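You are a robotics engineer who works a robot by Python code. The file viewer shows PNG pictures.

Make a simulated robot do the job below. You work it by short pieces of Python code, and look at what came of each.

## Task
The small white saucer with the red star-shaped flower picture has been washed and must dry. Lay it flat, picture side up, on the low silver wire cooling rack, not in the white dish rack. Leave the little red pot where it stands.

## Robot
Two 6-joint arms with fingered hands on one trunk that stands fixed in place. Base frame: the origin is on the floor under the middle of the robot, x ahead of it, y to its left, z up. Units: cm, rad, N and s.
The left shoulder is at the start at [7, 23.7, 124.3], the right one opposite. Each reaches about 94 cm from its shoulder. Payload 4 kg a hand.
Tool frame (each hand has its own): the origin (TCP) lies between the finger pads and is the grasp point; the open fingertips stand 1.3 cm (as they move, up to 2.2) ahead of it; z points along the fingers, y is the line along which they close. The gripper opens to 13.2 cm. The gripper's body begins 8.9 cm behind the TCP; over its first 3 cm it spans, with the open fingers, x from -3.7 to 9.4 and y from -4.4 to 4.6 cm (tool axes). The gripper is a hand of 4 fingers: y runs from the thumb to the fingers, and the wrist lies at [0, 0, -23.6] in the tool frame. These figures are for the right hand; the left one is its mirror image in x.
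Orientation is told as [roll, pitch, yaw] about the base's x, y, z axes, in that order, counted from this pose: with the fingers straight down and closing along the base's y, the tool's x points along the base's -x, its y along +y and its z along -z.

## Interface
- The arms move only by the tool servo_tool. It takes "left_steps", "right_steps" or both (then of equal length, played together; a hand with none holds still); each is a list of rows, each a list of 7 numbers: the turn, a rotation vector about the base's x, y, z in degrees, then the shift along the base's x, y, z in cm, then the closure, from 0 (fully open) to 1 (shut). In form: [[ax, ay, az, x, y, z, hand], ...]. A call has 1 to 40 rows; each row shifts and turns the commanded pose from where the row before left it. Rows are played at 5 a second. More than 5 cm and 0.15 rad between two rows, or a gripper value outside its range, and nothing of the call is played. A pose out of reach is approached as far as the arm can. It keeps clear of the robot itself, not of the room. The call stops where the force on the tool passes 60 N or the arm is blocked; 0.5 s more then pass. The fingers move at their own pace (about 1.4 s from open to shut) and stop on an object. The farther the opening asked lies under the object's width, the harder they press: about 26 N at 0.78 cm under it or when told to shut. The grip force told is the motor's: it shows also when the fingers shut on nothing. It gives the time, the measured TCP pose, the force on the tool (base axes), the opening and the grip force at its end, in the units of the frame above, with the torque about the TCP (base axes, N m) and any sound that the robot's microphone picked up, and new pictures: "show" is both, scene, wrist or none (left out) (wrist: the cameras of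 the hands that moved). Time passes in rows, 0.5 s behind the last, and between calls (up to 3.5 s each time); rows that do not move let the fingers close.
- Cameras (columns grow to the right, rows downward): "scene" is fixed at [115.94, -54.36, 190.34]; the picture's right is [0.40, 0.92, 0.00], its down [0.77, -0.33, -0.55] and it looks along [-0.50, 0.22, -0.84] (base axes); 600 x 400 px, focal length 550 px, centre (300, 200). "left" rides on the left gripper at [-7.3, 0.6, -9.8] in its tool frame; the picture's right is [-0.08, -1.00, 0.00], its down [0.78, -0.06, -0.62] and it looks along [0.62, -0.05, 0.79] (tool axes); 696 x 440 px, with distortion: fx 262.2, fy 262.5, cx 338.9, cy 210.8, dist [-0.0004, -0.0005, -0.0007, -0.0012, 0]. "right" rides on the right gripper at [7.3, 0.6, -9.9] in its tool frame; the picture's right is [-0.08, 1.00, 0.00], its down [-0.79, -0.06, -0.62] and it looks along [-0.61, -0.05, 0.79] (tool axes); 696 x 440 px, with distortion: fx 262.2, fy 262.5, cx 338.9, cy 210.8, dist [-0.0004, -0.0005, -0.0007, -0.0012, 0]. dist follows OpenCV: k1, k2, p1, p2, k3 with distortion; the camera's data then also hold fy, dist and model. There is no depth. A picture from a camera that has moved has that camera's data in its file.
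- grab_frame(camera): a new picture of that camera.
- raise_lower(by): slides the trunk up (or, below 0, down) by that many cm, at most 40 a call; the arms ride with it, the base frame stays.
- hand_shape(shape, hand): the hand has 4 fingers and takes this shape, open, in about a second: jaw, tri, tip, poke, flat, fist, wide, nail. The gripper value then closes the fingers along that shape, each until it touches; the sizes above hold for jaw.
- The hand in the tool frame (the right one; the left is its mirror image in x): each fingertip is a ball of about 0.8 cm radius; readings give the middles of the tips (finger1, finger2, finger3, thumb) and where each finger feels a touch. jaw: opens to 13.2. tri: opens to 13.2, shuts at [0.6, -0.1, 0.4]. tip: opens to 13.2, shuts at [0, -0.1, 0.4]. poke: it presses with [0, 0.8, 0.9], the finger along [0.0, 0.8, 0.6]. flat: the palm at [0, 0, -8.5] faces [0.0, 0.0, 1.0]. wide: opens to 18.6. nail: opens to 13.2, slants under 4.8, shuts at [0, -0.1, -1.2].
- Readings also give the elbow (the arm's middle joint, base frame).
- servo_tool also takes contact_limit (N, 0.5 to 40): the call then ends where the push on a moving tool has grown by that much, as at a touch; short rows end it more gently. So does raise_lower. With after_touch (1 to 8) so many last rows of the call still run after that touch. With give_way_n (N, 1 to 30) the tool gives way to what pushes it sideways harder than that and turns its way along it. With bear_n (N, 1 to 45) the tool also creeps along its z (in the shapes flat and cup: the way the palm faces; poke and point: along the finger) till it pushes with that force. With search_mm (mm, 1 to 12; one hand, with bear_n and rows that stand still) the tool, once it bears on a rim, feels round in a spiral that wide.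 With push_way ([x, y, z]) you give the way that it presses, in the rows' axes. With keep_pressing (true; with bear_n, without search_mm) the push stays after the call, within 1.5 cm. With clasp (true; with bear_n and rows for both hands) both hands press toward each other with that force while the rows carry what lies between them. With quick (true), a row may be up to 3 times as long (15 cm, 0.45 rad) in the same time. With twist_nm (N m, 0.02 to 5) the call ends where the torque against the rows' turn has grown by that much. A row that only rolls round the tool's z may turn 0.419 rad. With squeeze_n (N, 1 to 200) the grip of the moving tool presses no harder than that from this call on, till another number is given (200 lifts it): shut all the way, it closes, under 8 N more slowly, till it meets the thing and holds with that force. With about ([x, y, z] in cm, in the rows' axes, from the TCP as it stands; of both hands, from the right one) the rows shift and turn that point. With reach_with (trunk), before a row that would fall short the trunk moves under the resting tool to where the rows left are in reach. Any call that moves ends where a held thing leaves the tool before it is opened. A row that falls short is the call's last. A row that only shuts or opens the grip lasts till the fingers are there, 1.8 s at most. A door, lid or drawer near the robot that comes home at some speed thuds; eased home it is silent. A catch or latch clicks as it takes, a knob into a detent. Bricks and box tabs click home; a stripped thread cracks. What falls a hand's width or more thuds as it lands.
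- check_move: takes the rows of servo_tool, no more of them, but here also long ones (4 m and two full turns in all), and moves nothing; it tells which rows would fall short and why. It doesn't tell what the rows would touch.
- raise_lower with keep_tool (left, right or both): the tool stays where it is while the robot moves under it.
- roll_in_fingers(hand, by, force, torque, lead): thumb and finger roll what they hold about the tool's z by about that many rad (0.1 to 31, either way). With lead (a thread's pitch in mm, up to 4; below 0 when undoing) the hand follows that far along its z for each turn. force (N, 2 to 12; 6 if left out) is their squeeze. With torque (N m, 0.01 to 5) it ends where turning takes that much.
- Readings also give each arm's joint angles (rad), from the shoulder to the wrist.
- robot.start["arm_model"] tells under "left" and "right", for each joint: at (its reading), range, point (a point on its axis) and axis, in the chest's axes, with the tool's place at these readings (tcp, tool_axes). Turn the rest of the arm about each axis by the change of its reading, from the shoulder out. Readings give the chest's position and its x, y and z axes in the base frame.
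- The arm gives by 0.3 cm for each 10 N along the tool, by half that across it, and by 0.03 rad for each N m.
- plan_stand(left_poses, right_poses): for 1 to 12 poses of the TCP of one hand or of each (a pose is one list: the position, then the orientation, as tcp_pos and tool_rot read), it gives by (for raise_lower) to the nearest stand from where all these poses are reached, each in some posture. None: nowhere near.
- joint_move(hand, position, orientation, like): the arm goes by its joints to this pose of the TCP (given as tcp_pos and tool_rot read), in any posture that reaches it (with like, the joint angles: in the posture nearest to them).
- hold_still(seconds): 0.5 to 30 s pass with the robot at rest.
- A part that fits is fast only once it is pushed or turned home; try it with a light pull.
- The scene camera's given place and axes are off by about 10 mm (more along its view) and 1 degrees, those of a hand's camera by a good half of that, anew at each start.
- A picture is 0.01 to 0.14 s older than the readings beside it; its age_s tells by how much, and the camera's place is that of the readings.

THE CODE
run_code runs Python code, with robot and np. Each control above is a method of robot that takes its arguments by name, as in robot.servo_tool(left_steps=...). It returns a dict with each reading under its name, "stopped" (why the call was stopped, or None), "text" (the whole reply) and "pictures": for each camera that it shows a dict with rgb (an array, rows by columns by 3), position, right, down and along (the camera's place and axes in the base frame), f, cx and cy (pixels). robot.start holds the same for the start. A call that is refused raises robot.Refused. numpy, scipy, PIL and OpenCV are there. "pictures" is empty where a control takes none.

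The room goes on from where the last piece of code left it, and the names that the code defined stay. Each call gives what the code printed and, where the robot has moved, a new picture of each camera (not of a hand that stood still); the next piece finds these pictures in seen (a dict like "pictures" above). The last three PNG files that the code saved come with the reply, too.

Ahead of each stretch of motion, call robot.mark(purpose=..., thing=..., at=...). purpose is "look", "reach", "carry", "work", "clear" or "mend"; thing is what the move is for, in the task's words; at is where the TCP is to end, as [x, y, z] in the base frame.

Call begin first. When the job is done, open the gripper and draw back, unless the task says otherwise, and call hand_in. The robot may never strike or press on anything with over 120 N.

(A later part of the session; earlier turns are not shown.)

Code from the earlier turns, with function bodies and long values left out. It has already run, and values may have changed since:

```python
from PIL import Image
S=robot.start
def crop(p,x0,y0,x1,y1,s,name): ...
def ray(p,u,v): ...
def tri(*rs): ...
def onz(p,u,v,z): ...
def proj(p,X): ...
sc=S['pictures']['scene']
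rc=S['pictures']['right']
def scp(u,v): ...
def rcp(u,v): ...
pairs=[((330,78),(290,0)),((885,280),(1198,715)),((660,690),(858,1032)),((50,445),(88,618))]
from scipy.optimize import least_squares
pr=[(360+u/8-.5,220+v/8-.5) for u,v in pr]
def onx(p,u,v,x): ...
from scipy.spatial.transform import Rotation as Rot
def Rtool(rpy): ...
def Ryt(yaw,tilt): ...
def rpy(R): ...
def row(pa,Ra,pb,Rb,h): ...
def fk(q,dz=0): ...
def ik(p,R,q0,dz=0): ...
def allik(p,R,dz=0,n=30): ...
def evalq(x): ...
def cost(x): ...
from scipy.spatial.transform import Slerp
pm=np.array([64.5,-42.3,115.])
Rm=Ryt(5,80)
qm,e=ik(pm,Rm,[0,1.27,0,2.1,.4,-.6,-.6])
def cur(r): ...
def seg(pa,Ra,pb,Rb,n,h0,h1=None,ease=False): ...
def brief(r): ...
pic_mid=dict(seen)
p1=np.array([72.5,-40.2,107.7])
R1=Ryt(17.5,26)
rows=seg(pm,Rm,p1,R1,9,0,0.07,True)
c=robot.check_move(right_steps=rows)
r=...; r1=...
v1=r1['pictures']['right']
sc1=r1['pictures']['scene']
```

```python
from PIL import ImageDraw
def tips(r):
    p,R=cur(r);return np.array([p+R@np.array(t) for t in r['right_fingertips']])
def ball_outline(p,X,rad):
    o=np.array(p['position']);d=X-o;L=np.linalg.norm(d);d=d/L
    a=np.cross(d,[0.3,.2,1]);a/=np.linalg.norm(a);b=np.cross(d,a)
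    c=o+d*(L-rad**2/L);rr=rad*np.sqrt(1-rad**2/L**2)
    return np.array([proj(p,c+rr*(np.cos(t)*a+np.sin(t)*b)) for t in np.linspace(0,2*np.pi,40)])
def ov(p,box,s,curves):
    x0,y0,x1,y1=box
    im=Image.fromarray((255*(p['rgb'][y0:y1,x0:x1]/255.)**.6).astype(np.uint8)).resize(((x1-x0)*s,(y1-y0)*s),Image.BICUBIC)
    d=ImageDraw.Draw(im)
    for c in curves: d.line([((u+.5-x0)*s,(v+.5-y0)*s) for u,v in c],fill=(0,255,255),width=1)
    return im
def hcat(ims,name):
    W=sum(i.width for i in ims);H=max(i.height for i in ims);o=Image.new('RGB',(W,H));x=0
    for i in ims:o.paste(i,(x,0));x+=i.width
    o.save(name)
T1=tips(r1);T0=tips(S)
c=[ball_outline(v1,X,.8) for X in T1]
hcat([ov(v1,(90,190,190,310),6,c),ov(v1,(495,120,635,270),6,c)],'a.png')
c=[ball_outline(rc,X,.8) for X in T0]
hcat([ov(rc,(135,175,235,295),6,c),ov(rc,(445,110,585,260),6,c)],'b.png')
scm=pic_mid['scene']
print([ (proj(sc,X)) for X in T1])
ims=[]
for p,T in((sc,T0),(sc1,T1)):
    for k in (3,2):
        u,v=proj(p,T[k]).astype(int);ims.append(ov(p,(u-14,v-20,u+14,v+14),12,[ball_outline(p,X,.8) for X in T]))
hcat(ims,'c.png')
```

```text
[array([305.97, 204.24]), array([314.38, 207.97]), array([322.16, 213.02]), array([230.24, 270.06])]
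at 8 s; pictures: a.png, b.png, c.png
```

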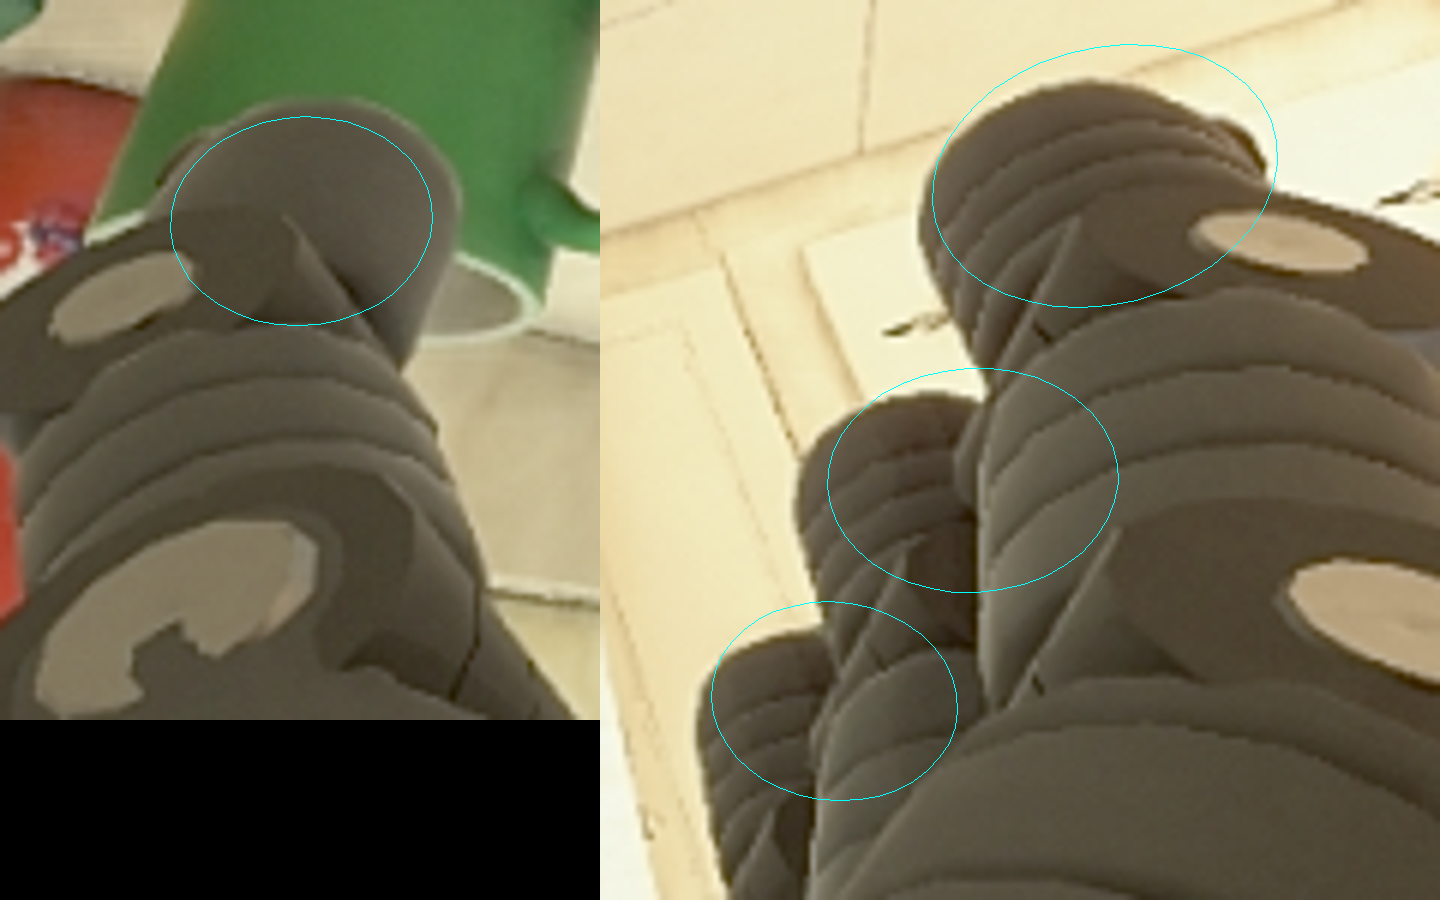

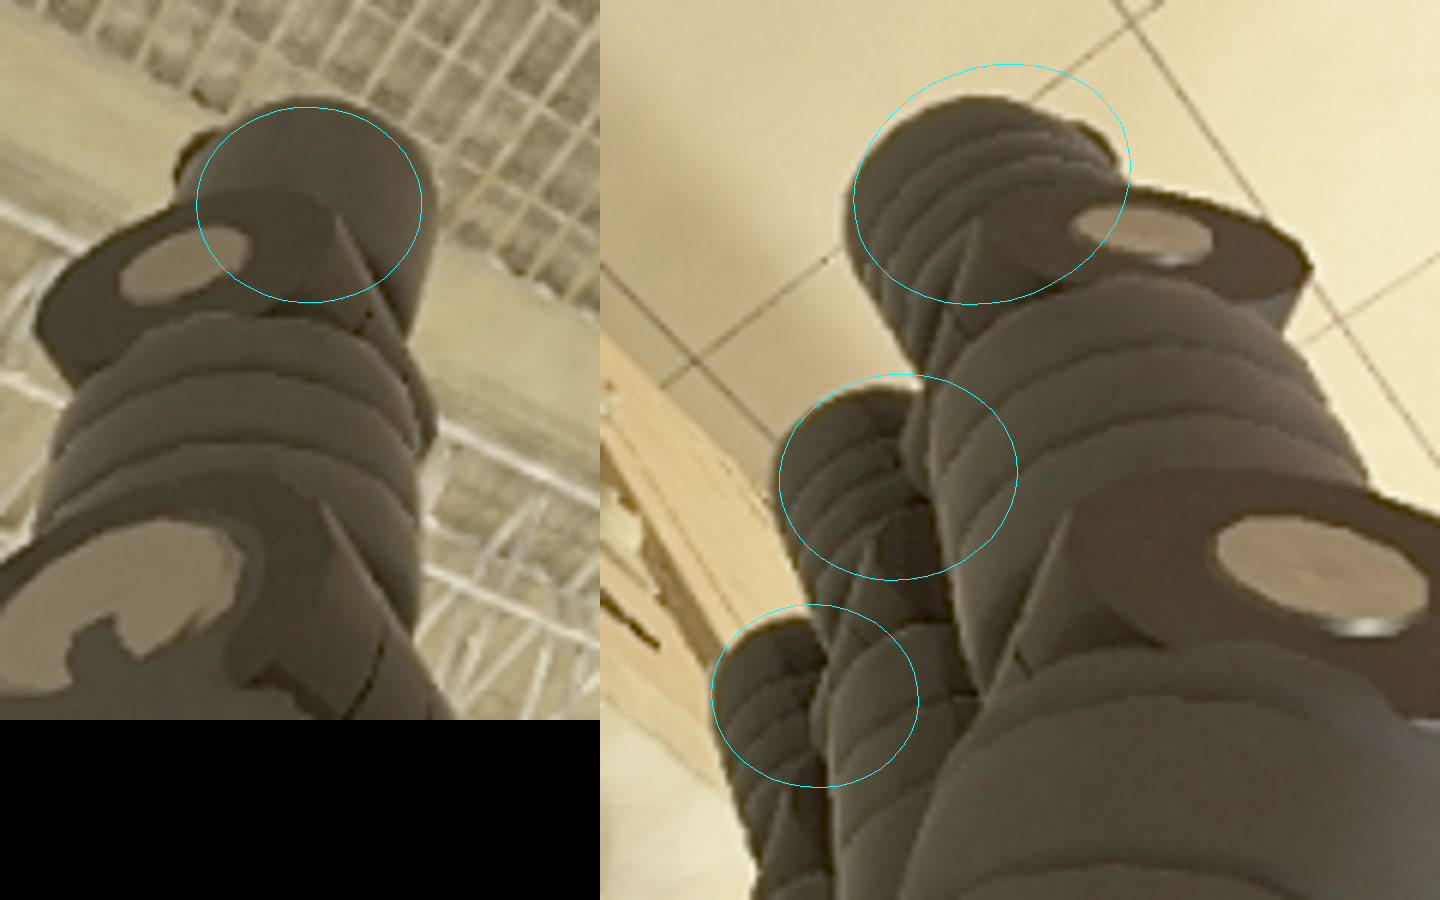

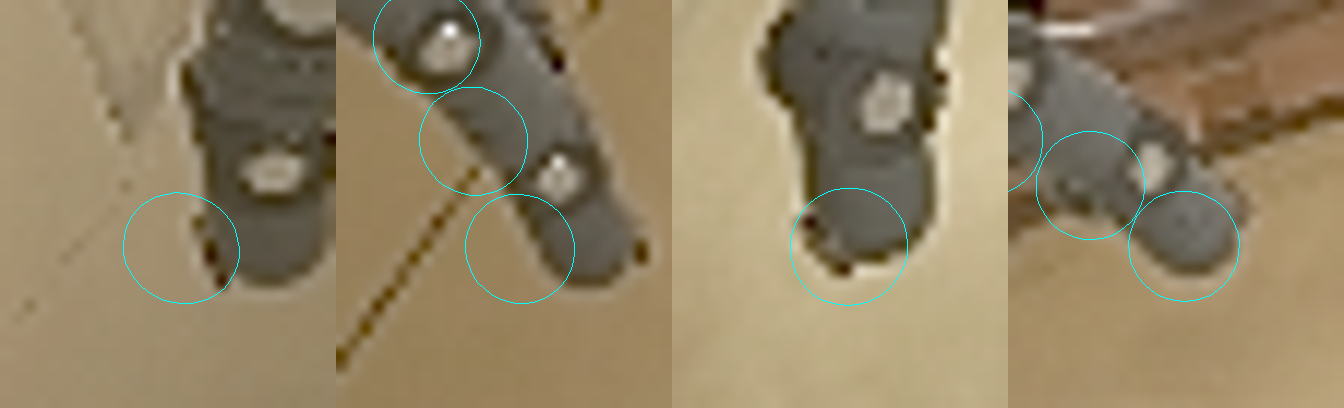

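```python
a1=[(597,170),(713,198),(820,273),(894,366),(913,472),(904,565),(856,648),(794,714),(713,764),(614,779),(534,793),(444,777),(350,744),(262,692),(207,626),(176,541),(170,444),(187,340),(298,256),(423,187),(543,528)]
as_=[(393,524),(438,509),(492,507),(547,517),(597,545),(637,581),(660,631),(671,684),(660,739),(622,788),(585,822),(529,844),(465,848),(402,834),(356,804),(323,763),(300,713),(289,659),(316,609),(343,562),(483,681)]
a0=[(482,324),(546,322),(620,337),(680,362),(718,404),(730,452),(714,502),(683,548),(632,593),(554,614),(492,632),(422,633),(350,620),(288,598),(253,563),(238,520),(240,474),(256,430),(318,384),(385,347),(473,466)]
def un(a,x0,y0,s): return np.array(a)/s+[x0-.5,y0-.5]
U1=un(a1,225,0,5);Us=un(as_,210,170,6);U0=un(a0,360,220,8)
def adj(p,d):
    B=np.array([p['right'],p['down'],p['along']]).T
    u,_,vt=np.linalg.svd(B);B=u@vt
    B2=B@Rot.from_rotvec(np.radians(d[3:6])).as_matrix();o=dict(p)
    o['position']=np.array(p['position'])+B@d[:3];o['right'],o['down'],o['along']=B2.T;return o
def projN(p,X):
    d=np.atleast_2d(X)-p['position'];z=d@p['along'];x=d@p['right']/z;y=d@p['down']/z
    if 'dist' in p:
        k1,k2,q1,q2,_=p['dist'];r2=x*x+y*y;k=1+k1*r2+k2*r2*r2
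        x,y=x*k+2*q1*x*y+q2*(r2+2*x*x),y*k+q1*(r2+2*y*y)+2*q2*x*y
    return np.c_[p['cx']+p['f']*x,p['cy']+p.get('fy',p['f'])*y]
# tip observations
tipH=[(rc,T0,np.array([proj(rc,X) for X in T0])+np.array([[-12,18],[-10,8],[-8,8],[0,4]])/6),(v1,T1,np.array([proj(v1,X) for X in T1])+np.array([[-20,22],[-30,18],[-20,22],[8,0]])/6)]
tipS=[(T0[3],proj(sc,T0[3])+np.array([88,-18])/12),(T0[2],proj(sc,T0[2])+np.array([68,-10])/12),(T1[3],proj(sc,T1[3])+np.array([22,-40])/12),(T1[2],proj(sc,T1[2])+np.array([10,-24])/12)]
rk=[(scp(*a),rcp(*b)) for a,b in pairs]+[(scp(640,785),(872/3-.5,170+488/3-.5))]
X0=np.array([tri(ray(v1,*a),ray(sc,*b),ray(rc,*c))[0] for a,b,c in zip(U1,Us,U0)])
Y0=np.array([tri(ray(sc,*a),ray(rc,*b))[0] for a,b in rk])
def res(x):
    h=x[:6];s=x[6:12];X=x[12:12+63].reshape(-1,3);Y=x[75:].reshape(-1,3)
    H0,H1,SC=adj(rc,h),adj(v1,h),adj(sc,s)
    o=[(projN(H1,X)-U1).ravel()/.5,(projN(H0,X)-U0).ravel()/.5,(projN(SC,X)-Us).ravel()/.5,h[:3]/.35,h[3:]/.4,s[:3]/.8,s[3:]/.7]
    for p,T,U in tipH:o.append((projN(adj(p,h),T)-U).ravel()/2.5)
    for T,U in tipS:o.append((projN(SC,T)-U).ravel()/1.)
    o+=[(projN(SC,Y)-[a for a,b in rk]).ravel()/2.5,(projN(H0,Y)-[b for a,b in rk]).ravel()/2.5]
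    return np.concatenate(o)
B=least_squares(res,np.r_[np.zeros(12),X0.ravel(),Y0.ravel()]);hc=B.x[:6];scc=B.x[6:12];X=B.x[12:75].reshape(-1,3)
print(hc,scc,np.std(B.fun));print('centre',X[-1],'raw',X0[-1]);print('deco mean',X[:-1].mean(0),X0[:-1].mean(0))
A=np.c_[X[:-1,:2]-X[-1,:2],np.ones(20)];print('plane',np.linalg.lstsq(A,X[:-1,2],rcond=None)[0]*[57.3,57.3,1])
print(B.x[75:].reshape(-1,3))
rim1=un([(74,460),(90,360),(140,265),(220,180),(330,112),(440,80),(550,72),(660,84),(770,122),(870,190),(950,280),(995,370),(1006,460),(990,560),(940,660),(860,745),(760,803),(650,832),(540,840),(430,830),(320,797),(220,737),(140,655),(90,560)],225,0,5)
rims=un([(258,680),(275,595),(330,522),(400,482),(485,467),(570,482),(645,530),(692,595),(709,675),(692,755),(640,828),(570,870),(485,884),(400,868),(325,822),(276,755)],210,170,6)
def rimfit(views,x0):
    def f(x):
        n=np.array([x[4],x[5],1]);n/=np.linalg.norm(n);o=[]
        for p,U,w in views:
            for u,v in U:
                c,d=ray(p,u,v);P=c+d*((x[:3]-c)@n)/(d@n);o.append(w*(np.linalg.norm(P-x[:3])-x[3]))
        return o
    r=least_squares(f,x0);return r.x,np.std(r.fun)
print(rimfit([(adj(v1,hc),rim1,1),(adj(sc,scc),rims,.7),(adj(rc,hc),pr,.4)],[76,-39,98,7,0,0]))
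```

```text
[ 0.09 -0.   -0.18  0.33 -0.33 -0.21] [ 0.16 -0.07 -2.15 -0.22 -0.2  -0.77] 0.36826159477363235
centre [ 76.6  -39.31  96.46] raw [ 76.24 -39.25  97.15]
deco mean [ 76.56 -39.31  97.12] [ 76.21 -39.26  97.8 ]
plane [ 0.14  0.16 97.12]
[[ 32.03 -71.14  93.44]
 [ 55.96 -46.8   92.69]
 [ 73.26 -63.58  92.71]
 [ 48.86 -88.46  92.59]
 [ 81.75 -64.35 103.73]]
(array([ 76.63, -39.27,  97.43,   7.06,  -0.01,  -0.01]), np.float64(0.0533783605753273))
at 8 s; pictures: none, as the robot has not moved
```

```python
for yt in [(20,4),(20,5),(22,5),(25,5)]:
    print(yt,ik(np.array([76.6,-39.3,97.6]),Ryt(*yt),[1.2,.3,0,.6,.2,-1.7,-2],-.3))
Rg=Ryt(20,5)
p2=np.array([76.45,-39.35,101.3]);R2=Rg
rows=seg(p1,R1,p2,R2,6,.07,.11,True)
c=robot.check_move(right_steps=rows+[[0,0,0,.15,0,-3.8,.11]]);print(c['text'])
if 'short' not in c['text']:
    r2=robot.servo_tool(right_steps=rows,show='both');brief(r2)
    v2=r2['pictures']['right'];sc2=r2['pictures']['scene']
    print(projN(adj(v2,hc),X))
```

```text
(20, 4) (array([ 1.34,  0.24,  0.  ,  0.38,  0.09, -1.67, -2.14]), np.float64(7.123342694144591e-14))
(20, 5) (array([ 1.3 ,  0.24,  0.  ,  0.46,  0.11, -1.69, -2.13]), np.float64(6.576236260723644e-14))
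(22, 5) (array([ 1.3 ,  0.24,  0.  ,  0.45,  0.12, -1.69, -2.17]), np.float64(1.632964952293305e-13))
(25, 5) (array([ 1.31,  0.24,  0.  ,  0.44,  0.12, -1.69, -2.22]), np.float64(3.403398543451953e-12))
every row is in reach
right fingertips at the last pose, as now bent (base frame): [[71.2, -31.4, 97.9], [73.4, -30.6, 98.1], [75.5, -29.9, 98.3], [79.7, -47.9, 98.2]]
t: 9.3
right_tcp_pos: [76.66, -39.29, 101.33]
right_tool_rot: [-0.002, -0.085, 0.35]
right_force: [-0.2, 0.1, 0.3]
right_ft_torque: [-0.01, 0.03, -0.02]
right_width: 16.58
right_grasp_force: 0.1
right_shape: wide
right_fingertips: [[2.3, 9.0, -0.61], [0.05, 9.11, -0.47], [-2.3, 9.03, -0.55], [0.03, -9.11, -0.8]]
right_joint angles: [1.351, 0.244, 0.0, 0.468, 0.099, -1.749, -2.133]
right_elbow: [41.67, -32.41, 119.35]
right joints allow a turn about the tool's z of: [5.061, -0.873]
trunk travel left (down, up): [-72.5, 21.5]
chest position: [0.03, 0.05, 123.99]
chest axes: [[1.0, 0.0002, -0.0003], [-0.0002, 1.0, 0.0001], [0.0003, -0.0001, 1.0]]
[[360.74  45.87]
 [390.88  56.67]
 [417.75  80.66]
 [435.22 109.24]
 [438.28 140.72]
 [433.92 167.73]
 [419.49 191.18]
 [401.87 209.53]
 [379.56 222.95]
 [352.83 226.19]
 [331.3  228.77]
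 [307.64 223.06]
 [283.3  211.85]
 [260.8  195.13]
 [247.32 174.59]
 [240.83 149.21]
 [240.96 120.17]
 [247.29  88.65]
 [279.14  66.72]
 [313.85  48.08]
 [338.97 154.1 ]]
at 9 s; pictures: scene, right
```

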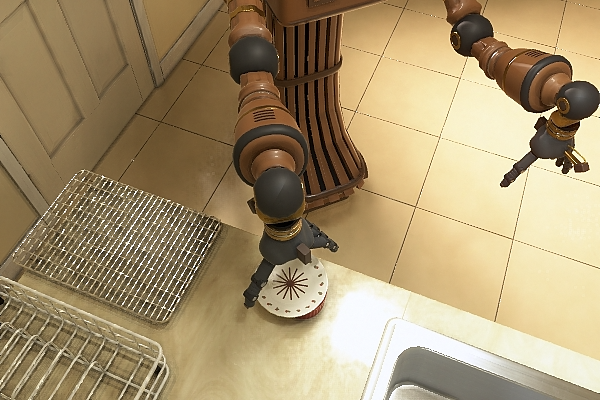

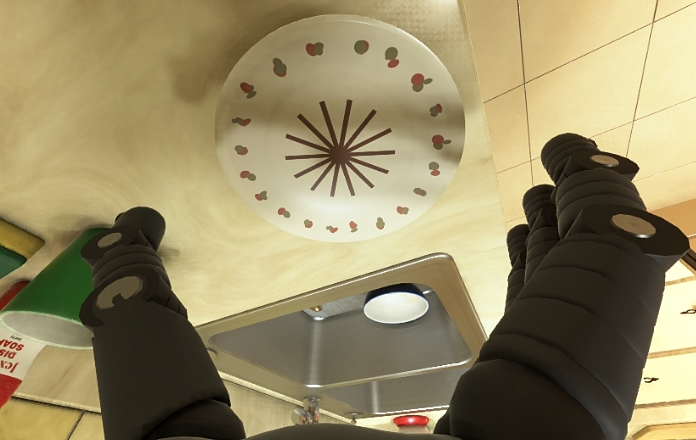

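```python
from scipy import ndimage as ndi
def blobs(p,U,rad):
    im=p['rgb'].astype(float);out=[]
    g=im[...,1]+im[...,2]
    for u,v in U:
        x0,y0=int(u)-rad,int(v)-rad;w=g[y0:y0+2*rad+1,x0:x0+2*rad+1]
        bg=np.percentile(w,70);m=w<bg*.72
        l,n=ndi.label(m);yy,xx=np.mgrid[:w.shape[0],:w.shape[1]];keep=np.zeros_like(m)
        for k in range(1,n+1):
            mk=l==k
            if np.hypot(xx[mk].mean()+x0-u,yy[mk].mean()+y0-v)<rad*.7: keep|=mk
        out.append([xx[keep].mean()+x0,yy[keep].mean()+y0])
    return np.array(out)
U2=blobs(v2,projN(adj(v2,hc),X[:-1]),14);U1b=blobs(v1,U1[:-1],10)
print((U2-projN(adj(v2,hc),X[:-1])).T);print((U1b-U1[:-1]).T)
def circ(c,r): return np.array([[c[0]+r*np.cos(t),c[1]+r*np.sin(t),c[2]] for t in np.linspace(0,2*np.pi,90)])
im=ov(v2,(200,0,480,260),4,[projN(adj(v2,hc),circ([76.63,-39.27,97.43],7.06))]);im.save('a.png')
crop(v2,200,0,480,260,4,'b.png')
```

```text
[[ 0.16  0.67  1.11  0.11  0.83  0.05  0.05  0.15  0.25  0.14  0.28  0.11
   0.21  0.27  0.17 -0.02  0.28  0.33 -0.21  0.49]
 [ 0.56  0.02  1.07  0.65  0.87  0.52  0.28  0.31  0.38 -0.07 -0.16  0.43
   0.5   0.53  0.6   0.48  0.72  0.78  0.68  0.48]]
[[-0.03  0.34  0.79 -0.06  0.4   0.06  0.15  0.05  0.19 -0.02  0.28  0.06
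   0.02  0.3   0.04 -0.01  0.09  0.04 -0.17  0.15]
 [-0.06  0.04  0.34  0.04  0.26  0.14  0.02  0.19  0.25  0.01 -0.14  0.31
   0.03  0.32 -0.01 -0.06  0.27  0.01 -0.06 -0.16]]
at 9 s; pictures: a.png, b.png
```

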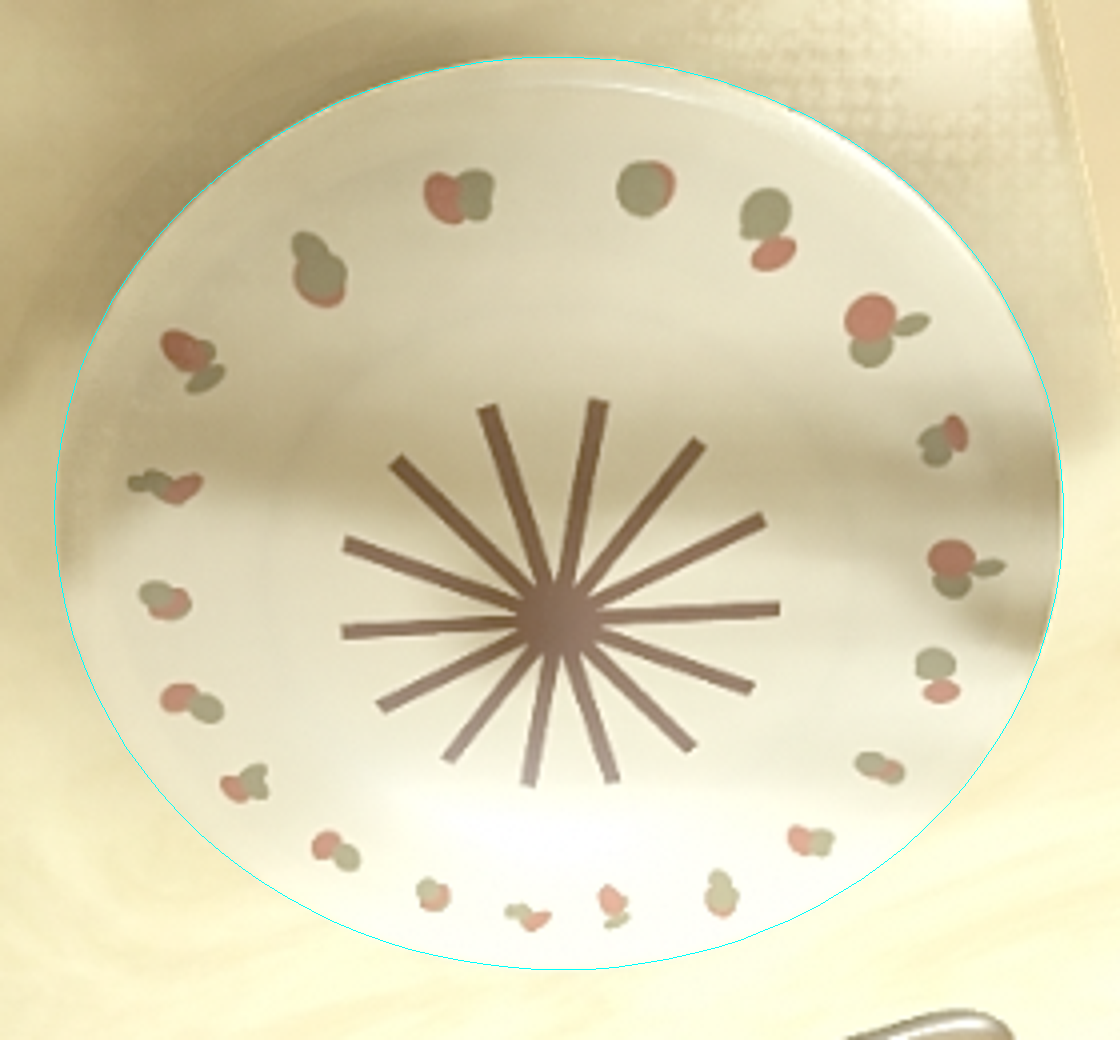

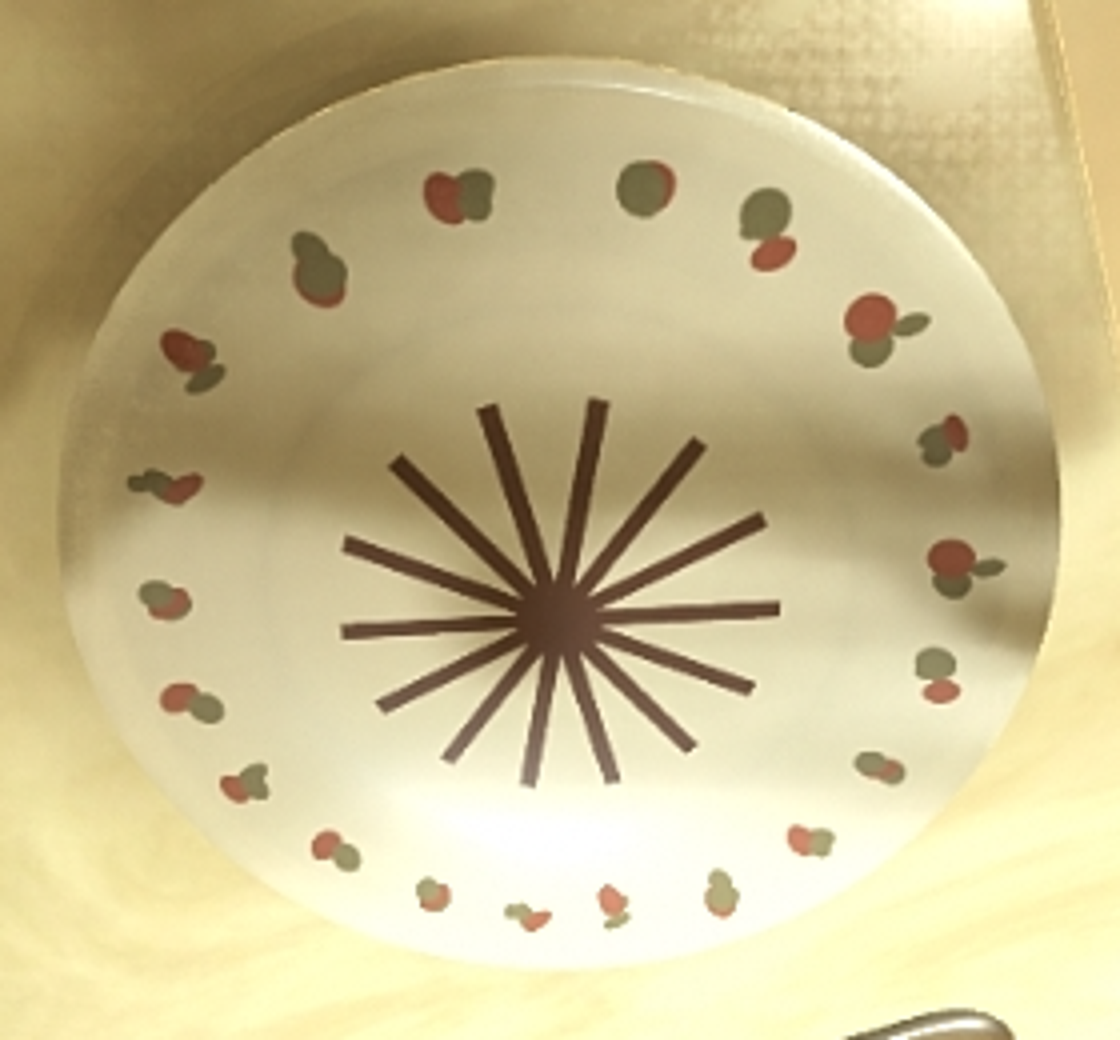

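```python
robot.mark(purpose="reach",thing="small white saucer",at=[76.6,-39.3,97.35])
rows=[[0,0,0,.02,.01,-1.2,.11],[0,0,0,.02,.01,-1.2,.12],[0,0,0,.02,.01,-1.0,.13],[0,0,0,0,0,-.57,.14]]
r3=robot.servo_tool(right_steps=rows,contact_limit=4,show='both');brief(r3)
p,R=cur(r3);print(tips(r3))
if r3['stopped'] is None and np.linalg.norm(p-[76.62,-39.27,97.35])<.3:
    r4=robot.servo_tool(right_steps=[[0,0,0,0,0,0,h] for h in (.18,.21,.24,.27,.30,.33,.33)],squeeze_n=7.5,show='both');brief(r4);print(tips(r4))
```

```text
t: 11.5
right_tcp_pos: [76.59, -39.39, 97.36]
right_tool_rot: [-0.004, -0.087, 0.346]
right_force: [0.7, 0.2, -0.1]
right_ft_torque: [-0.04, 0.01, -0.01]
right_width: 16.28
right_grasp_force: 0.1
right_shape: wide
right_fingertips: [[2.24, 8.8, -0.42], [0.02, 8.9, -0.35], [-2.33, 8.78, -0.29], [0.0, -9.02, -0.57]]
right_joint angles: [1.295, 0.243, 0.0, 0.461, 0.112, -1.686, -2.133]
right_elbow: [41.39, -32.57, 117.3]
right joints allow a turn about the tool's z of: [5.061, -0.873]
trunk travel left (down, up): [-72.5, 21.5]
chest position: [0.04, 0.05, 123.99]
chest axes: [[1.0, 0.0001, -0.0004], [-0.0001, 1.0, 0.0], [0.0004, 0.0, 1.0]]
[[ 71.47 -31.88  97.55]
 [ 73.53 -31.03  97.67]
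 [ 75.77 -30.35  97.82]
 [ 79.6  -47.89  97.96]]
t: 14.4
right_tcp_pos: [76.57, -39.32, 97.26]
right_tool_rot: [-0.002, -0.087, 0.346]
right_force: [-1.0, 0.3, 1.7]
right_mean force: [-0.08, 0.13, 0.3]
right_ft_torque: [0.06, 0.01, -0.01]
right_width: 13.34
right_grasp_force: 7.6
right_shape: wide
right_fingertips: [[2.35, 7.25, 0.49], [-0.02, 7.59, 0.48], [-2.32, 7.39, 0.47], [-0.01, -7.69, 0.34]]
right_touch: [[2.1, 6.54, -0.13], [0.07, 6.98, -0.1], [-2.19, 6.71, 0.1], [-0.05, -6.84, 0.05]]
right_joint angles: [1.297, 0.244, 0.0, 0.459, 0.112, -1.688, -2.133]
right_elbow: [41.02, -32.42, 117.41]
right joints allow a turn about the tool's z of: [5.061, -0.873]
trunk travel left (down, up): [-72.5, 21.5]
chest position: [0.03, 0.05, 123.99]
chest axes: [[1.0, 0.0001, -0.0003], [-0.0001, 1.0, 0.0], [0.0003, 0.0, 1.0]]
[[ 71.95 -33.28  96.55]
 [ 74.06 -32.16  96.77]
 [ 76.28 -31.57  96.98]
 [ 79.21 -46.54  96.94]]
at 14 s; pictures: scene, right
```

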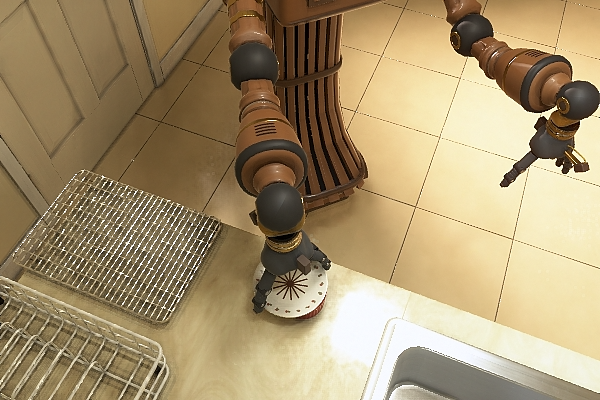

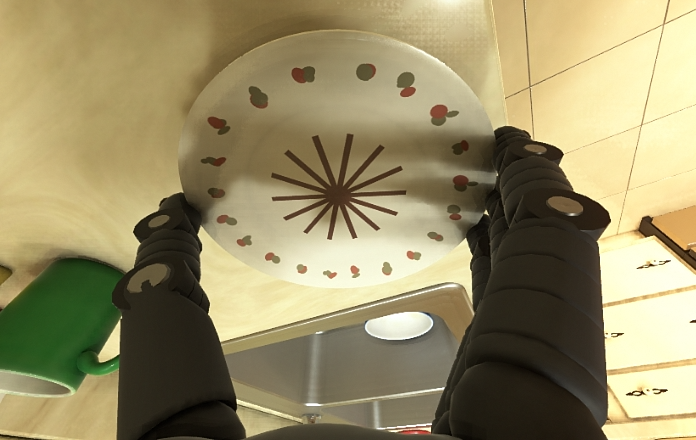

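```python
robot.mark(purpose="carry",thing="small white saucer",at=[54.5,-65.5,94.3])
r5=robot.servo_tool(right_steps=[[0,0,0,0,0,dz,.33] for dz in (.3,.6,.8,.7,.4)],show='both');brief(r5)
def pose_saucer(p,Xg):
    U=blobs(p,Xg,16);H=adj(p,hc);c=X[-1]
    f=lambda x:(projN(H,Rot.from_rotvec(x[3:]).apply(X[:-1]-c)+x[:3])-U).ravel()
    return U,f
v4=r4['pictures']['right'];v5=r5['pictures']['right']
def fitS(p,Ug,x0):
    U,f=pose_saucer(p,Ug);ok=np.isfinite(U).all(1)
    r=least_squares(lambda x:f(x).reshape(-1,2)[ok].ravel(),x0,loss='soft_l1');return r.x,U,np.median(np.abs(r.fun))
x4,U4,e=fitS(v4,projN(adj(v4,hc),X[:-1]),np.r_[X[-1],0,0,0]);print(x4[:3],np.degrees(x4[3:]),e)
x5,U5,e=fitS(v5,np.nan_to_num(U4,nan=100),x4+[0,0,2.8,0,0,0]);print(x5[:3],np.degrees(x5[3:]),e,np.nanmedian(U5-U4,0))
```

```text
t: 16.4
right_tcp_pos: [76.57, -39.48, 100.04]
right_tool_rot: [-0.004, -0.087, 0.346]
right_force: [0.1, 1.2, -1.4]
right_ft_torque: [0.01, 0.02, 0.02]
right_width: 13.15
right_grasp_force: 7.6
right_shape: wide
right_fingertips: [[2.33, 7.36, 0.61], [-0.02, 7.59, 0.48], [-2.32, 7.39, 0.47], [-0.01, -7.69, 0.34]]
right_touch: [[2.11, 6.49, -0.19], [0.12, 6.97, 0.03], [-2.19, 6.71, 0.24], [-0.15, -6.92, 0.04]]
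right_joint angles: [1.323, 0.244, 0.0, 0.489, 0.106, -1.74, -2.131]
right_elbow: [41.41, -32.39, 117.97]
right joints allow a turn about the tool's z of: [5.061, -0.873]
trunk travel left (down, up): [-72.5, 21.5]
chest position: [0.07, 0.03, 123.99]
chest axes: [[1.0, 0.0001, -0.0006], [-0.0001, 1.0, 0.0002], [0.0006, -0.0002, 1.0]]
[ 76.55 -39.38  96.43] [-0.22  0.28  0.14] 0.20063466765056148
[ 76.73 -39.36  99.21] [-0.25  0.03  0.14] 0.19859946841363296 [-0.17 -0.49]
at 16 s; pictures: scene, right
```

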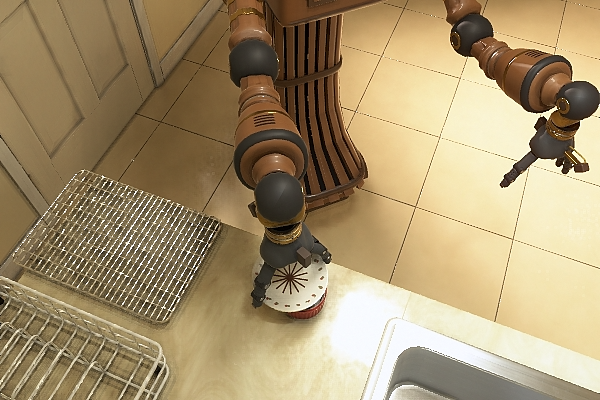

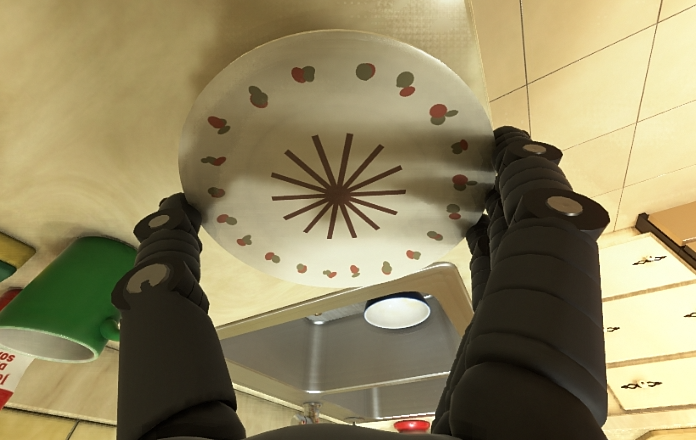

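```python
from scipy.interpolate import CubicSpline
W=np.array([[76.55,-39.35,100.1],[72.2,-48.5,100.1],[65.5,-57.3,99.1],[59,-63,97.7],[54,-66,96.3]])
s=np.r_[0,np.cumsum(np.linalg.norm(np.diff(W,axis=0),axis=1))];cs=CubicSpline(s/s[-1],W)
T=np.linspace(0,1,19);T=3*T**2-2*T**3;P=cs(T)
q=np.array(r5['right_joint angles']);m=[]
for p in P: q,e=ik(p,Rg,q,-.2);m.append((round(q[5],2),round(e,2)))
print(np.array(m).T)
rows=[[0,0,0,*map(float,d),.33] for d in np.diff(P,axis=0)]
c=robot.check_move(right_steps=rows+[[0,0,0,0,0,-2.5,.33]]);print(c['text'])
if 'short' not in c['text']:
    r6=robot.servo_tool(right_steps=rows,show='both');brief(r6)
    v6=r6['pictures']['right']
    x6,U6,e=fitS(v6,np.nan_to_num(U5,nan=100),np.r_[cur(r6)[0]-[0,0,.85],0,0,0]);print(x6[:3],np.degrees(x6[3:]),e,np.nanmedian(U6-U5,0))
```

```text
[[-1.74 -1.74 -1.75 -1.77 -1.79 -1.81 -1.83 -1.85 -1.88 -1.9  -1.91 -1.92
  -1.93 -1.93 -1.92 -1.91 -1.89 -1.88 -1.88]
 [ 0.    0.    0.    0.    0.    0.    0.    0.    0.    0.    0.    0.
   0.    0.    0.    0.    0.    0.    0.  ]]
every row is in reach
right fingertips at the last pose, as now bent (base frame): [[49.4, -59.9, 93.1], [51.4, -58.7, 93.5], [53.6, -58.2, 93.6], [56.6, -73.2, 93.6]]
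t: 20.5
right_tcp_pos: [53.93, -66.05, 96.34]
right_tool_rot: [0.001, -0.082, 0.349]
right_force: [0.0, 1.4, -1.7]
right_ft_torque: [0.02, -0.02, -0.01]
right_width: 13.15
right_grasp_force: 7.4
right_shape: wide
right_fingertips: [[2.38, 7.32, 0.55], [-0.02, 7.59, 0.48], [-2.25, 7.31, 0.55], [-0.01, -7.69, 0.34]]
right_touch: [[2.08, 6.51, -0.16], [0.1, 7.02, 0.09], [-2.17, 6.72, 0.41], [-0.09, -6.94, 0.06]]
right_joint angles: [0.672, 0.944, 0.0, 1.136, 0.81, -1.89, -2.274]
right_elbow: [22.41, -52.6, 109.45]
right joints allow a turn about the tool's z of: [5.236, -0.698]
trunk travel left (down, up): [-72.5, 21.5]
chest position: [0.06, 0.03, 123.99]
chest axes: [[1.0, 0.0002, -0.0006], [-0.0002, 1.0, 0.0003], [0.0006, -0.0003, 1.0]]
[ 53.9  -65.87  95.44] [-0.13  1.83  0.33] 0.3724806812143129 [ 0.12 -0.27]
at 20 s; pictures: scene, right
```

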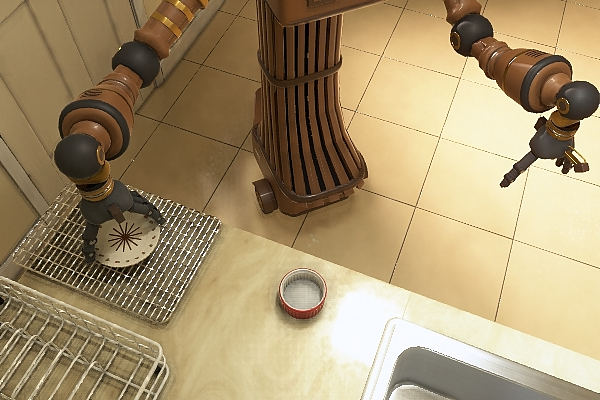

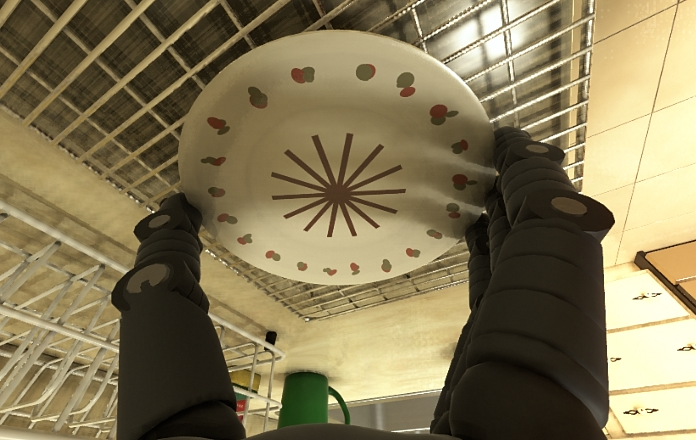

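```python
robot.mark(purpose="carry",thing="small white saucer",at=[54,-66,94.1])
r7=robot.servo_tool(right_steps=[[0,0,0,0,0,dz,.33] for dz in (-.5,-.5,-.4,-.3,-.2,-.2,-.2,-.2,-.2,-.2,-.2,-.2)],contact_limit=3,show='both');brief(r7)
v7=r7['pictures']['right']
x7,U7,e=fitS(v7,np.nan_to_num(U6,nan=100),np.r_[cur(r7)[0]-[0,0,.85],0,0,0]);print(x7[:3],np.degrees(x7[3:]),e,np.nanmedian(U7-U6,0));print(tips(r7))
```

```text
t: 22.3
right_tcp_pos: [53.86, -65.92, 94.71]
right_tool_rot: [-0.001, -0.082, 0.349]
right_force: [0.9, -0.2, -0.2]
right_ft_torque: [-0.01, 0.0, -0.06]
right_width: 13.14
right_grasp_force: 7.4
right_shape: wide
right_fingertips: [[2.38, 7.32, 0.55], [-0.02, 7.59, 0.48], [-2.36, 7.29, 0.48], [-0.01, -7.69, 0.34]]
right_touch: [[2.22, 6.74, 0.32], [0.11, 7.01, 0.01], [-2.2, 6.56, 0.21], [-0.14, -6.89, 0.11]]
right_joint angles: [0.642, 0.939, 0.0, 1.129, 0.813, -1.855, -2.276]
right_elbow: [22.22, -52.46, 109.06]
right joints allow a turn about the tool's z of: [5.236, -0.698]
trunk travel left (down, up): [-72.2, 21.8]
chest position: [0.04, 0.04, 123.99]
chest axes: [[1.0, 0.0002, -0.0004], [-0.0002, 1.0, 0.0001], [0.0004, -0.0001, 1.0]]
stopped in row 7 (right hand): the force on the tool changed by as much as was asked; the commanded pose now lies on the row's line, as far along as the tool got
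[ 53.88 -66.1   93.71] [0.22 0.41 0.35] 0.3150095845655443 [-0.16  0.31]
[[ 49.17 -59.84  93.96]
 [ 51.32 -58.77  94.23]
 [ 53.62 -58.25  94.42]
 [ 56.52 -73.13  94.38]]
at 22 s; pictures: scene, right
```

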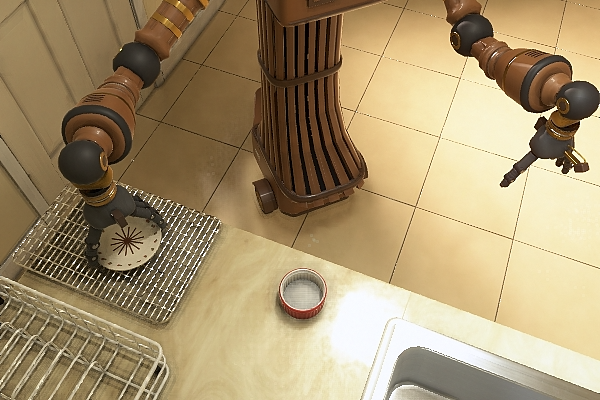

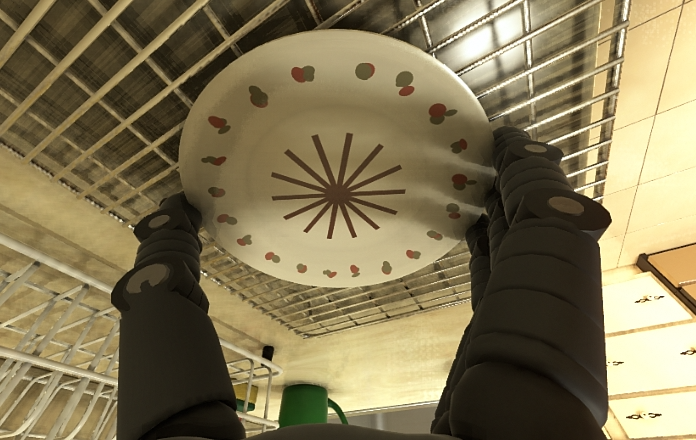

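```python
crop(v6,260,270,380,340,8,'a.png');crop(v7,260,290,380,360,8,'b.png')
print(tri(ray(adj(v6,hc),307,320),ray(adj(v7,hc),305,337),ray(adj(rc,hc),*rcp(1198,715)),ray(adj(sc,scc),*scp(885,280))))
print(tri(ray(adj(v6,hc),307,320),ray(adj(v7,hc),305,337),ray(adj(rc,hc),*rcp(858,1032)),ray(adj(sc,scc),*scp(660,690))))
```

```text
(array([ 58.22, -56.65,  98.03]), [np.float64(9.532349506913668), np.float64(9.70608967759289), np.float64(10.458076517751799), np.float64(9.618969244881434)])
(array([ 73.38, -63.83,  92.81]), [np.float64(0.1512044466342536), np.float64(0.38224311209181067), np.float64(0.2144517893650987), np.float64(0.35053931398873917)])
at 22 s; pictures: a.png, b.png
```

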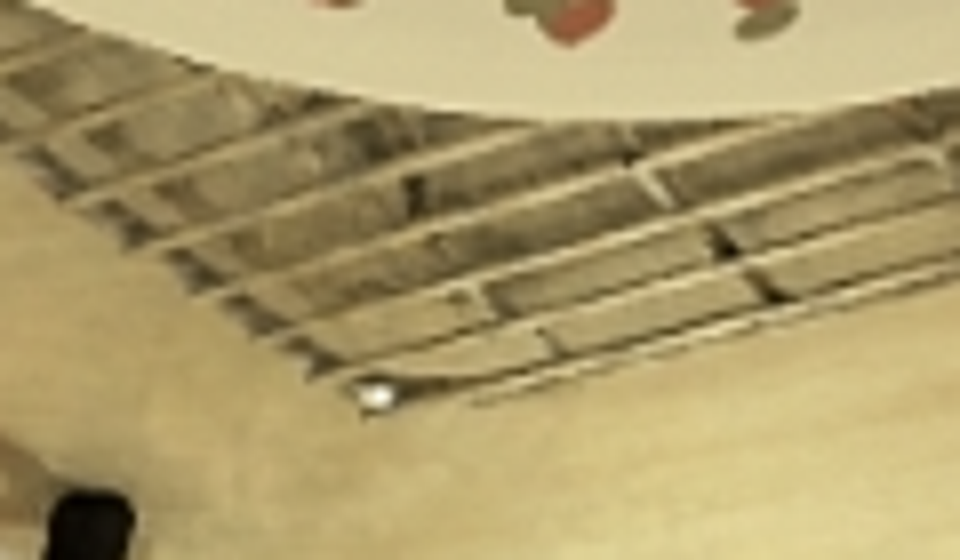

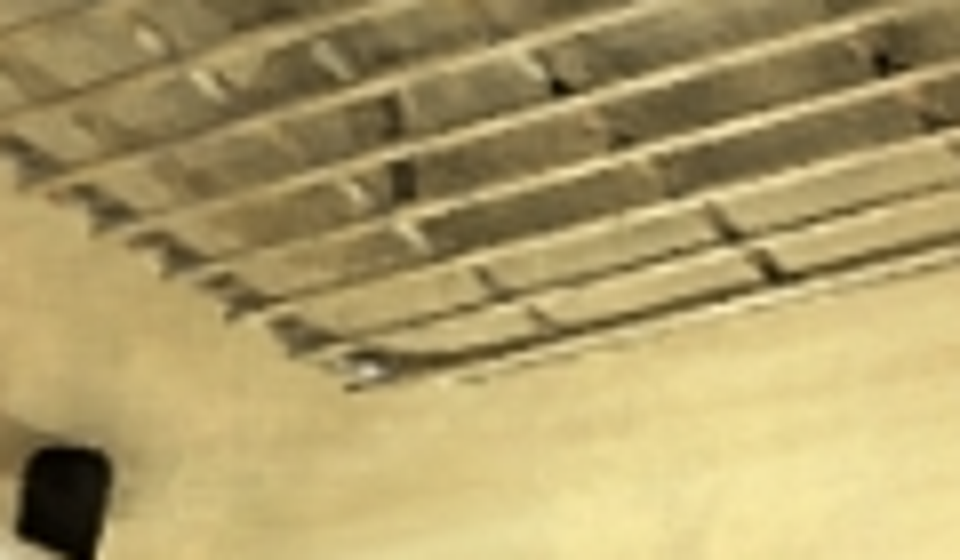

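```python
pc=np.array([53.9,-66,94.7]);pu=pc+[0,0,3.5]
Re=Rot.from_rotvec(np.radians(22)*np.array([-.67,-.74,0])).as_matrix()@Rg
pe=np.array([53.5,-65.5,106.])
rows=[[0,0,0,0,0,0,h] for h in (.26,.21,.16,.11)]+[[0,0,0,0,0,.5,.08],[0,0,0,0,0,1.2,.06],[0,0,0,0,0,1.8,.05]]+seg(pu,Rg,pe,Re,4,.05,0.)
print(Re[:,2],ik(pe,Re,r7['right_joint angles'],-.3))
c=robot.check_move(right_steps=rows);print(c['text'])
if 'short' not in c['text']:
    robot.mark(purpose="clear",thing="small white saucer",at=list(map(float,pe)))
    r8=robot.servo_tool(right_steps=rows,show='both');brief(r8)
    v8=r8['pictures']['right']
    crop(r8['pictures']['scene'],0,150,360,400,3,'a.png')
```

```text
[ 0.36 -0.22 -0.91] (array([ 0.3 ,  1.36,  0.  ,  1.62,  1.14, -1.51, -1.92]), np.float64(3.338651462326921e-14))
every row is in reach
right fingertips at the last pose, as now bent (base frame): [[49.5, -60.0, 102.4], [51.4, -58.7, 103.0], [53.6, -58.2, 103.6], [55.9, -72.5, 108.2]]
t: 27.0
right_tcp_pos: [53.69, -65.49, 106.01]
right_tool_rot: [-0.356, -0.256, 0.409]
right_force: [0.7, 0.5, -0.7]
right_ft_torque: [-0.02, -0.03, 0.01]
right_width: 18.43
right_grasp_force: 0.1
right_shape: wide
right_fingertips: [[2.3, 10.03, -1.1], [-0.01, 10.31, -1.31], [-2.24, 10.25, -1.31], [-0.02, -10.24, -1.59]]
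right_joint angles: [0.304, 1.356, 0.0, 1.618, 1.127, -1.522, -1.918]
right_elbow: [12.53, -58.65, 117.8]
right joints allow a turn about the tool's z of: [4.887, -1.047]
trunk travel left (down, up): [-72.2, 21.8]
chest position: [0.07, 0.02, 123.99]
chest axes: [[1.0, 0.0, -0.0004], [0.0, 1.0, 0.0003], [0.0004, -0.0003, 1.0]]
at 27 s; pictures: scene, right, a.png
```

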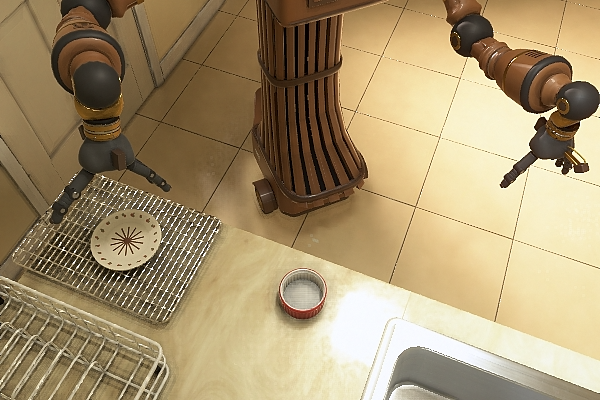

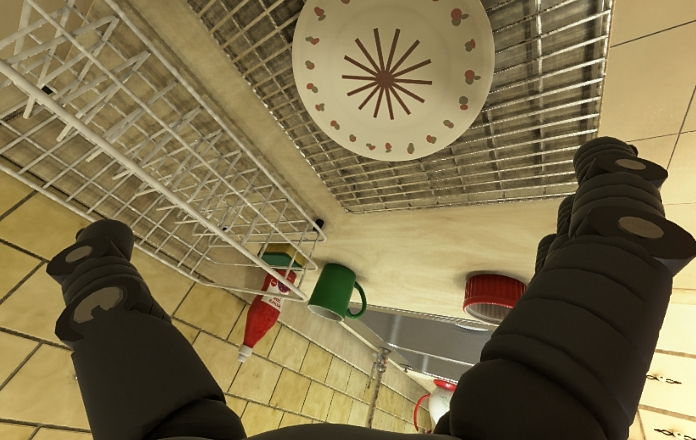

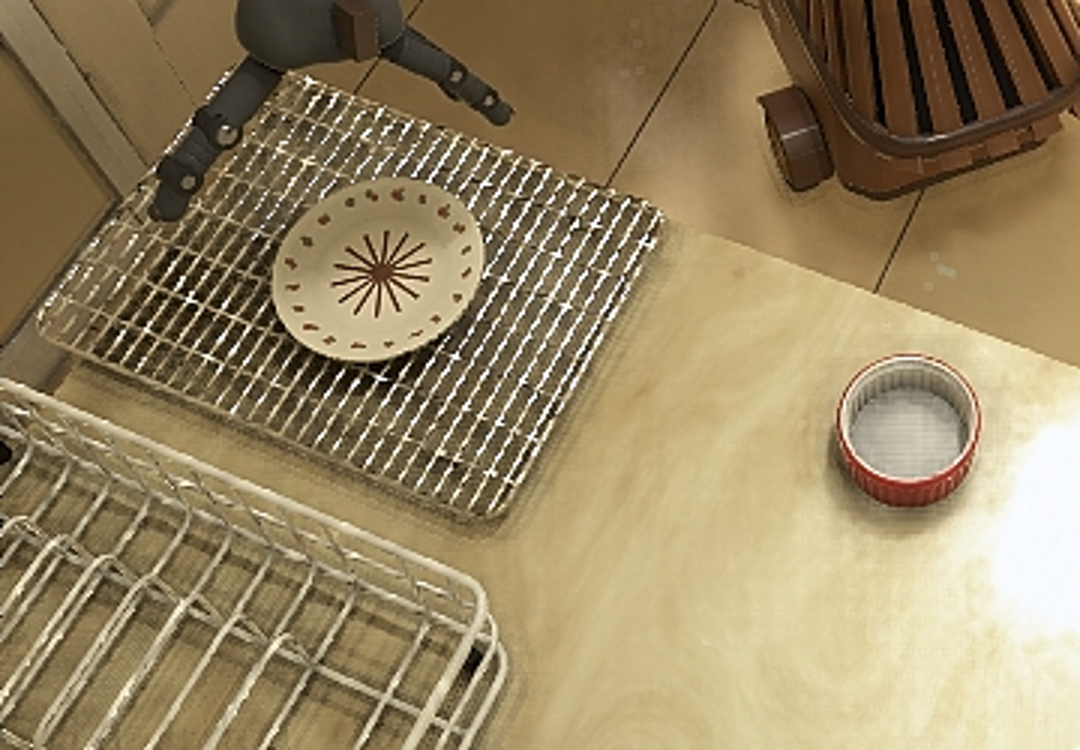

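```python
H=adj(v8,hc);c=X[-1];model=lambda x:Rot.from_rotvec(x[3:]).apply(X[:-1]-c)+x[:3]
G=projN(H,model(x7));ok=(G[:,1]>13);U=blobs(v8,G[ok],10)
rr=least_squares(lambda x:(projN(H,model(x))[ok]-U).ravel(),x7,loss='soft_l1');print(ok.sum(),rr.x[:3],np.degrees(rr.x[3:]),np.median(np.abs(rr.fun)))
s8=r8['pictures']['scene']
hcat([ov(sc,(150,200,345,335),4,[]),ov(s8,(150,200,345,335),4,[])],'a.png')
```

```text
15 [ 53.92 -65.94  93.71] [-0.16 -0.09  0.38] 0.10894279578066346
at 27 s; pictures: a.png
```

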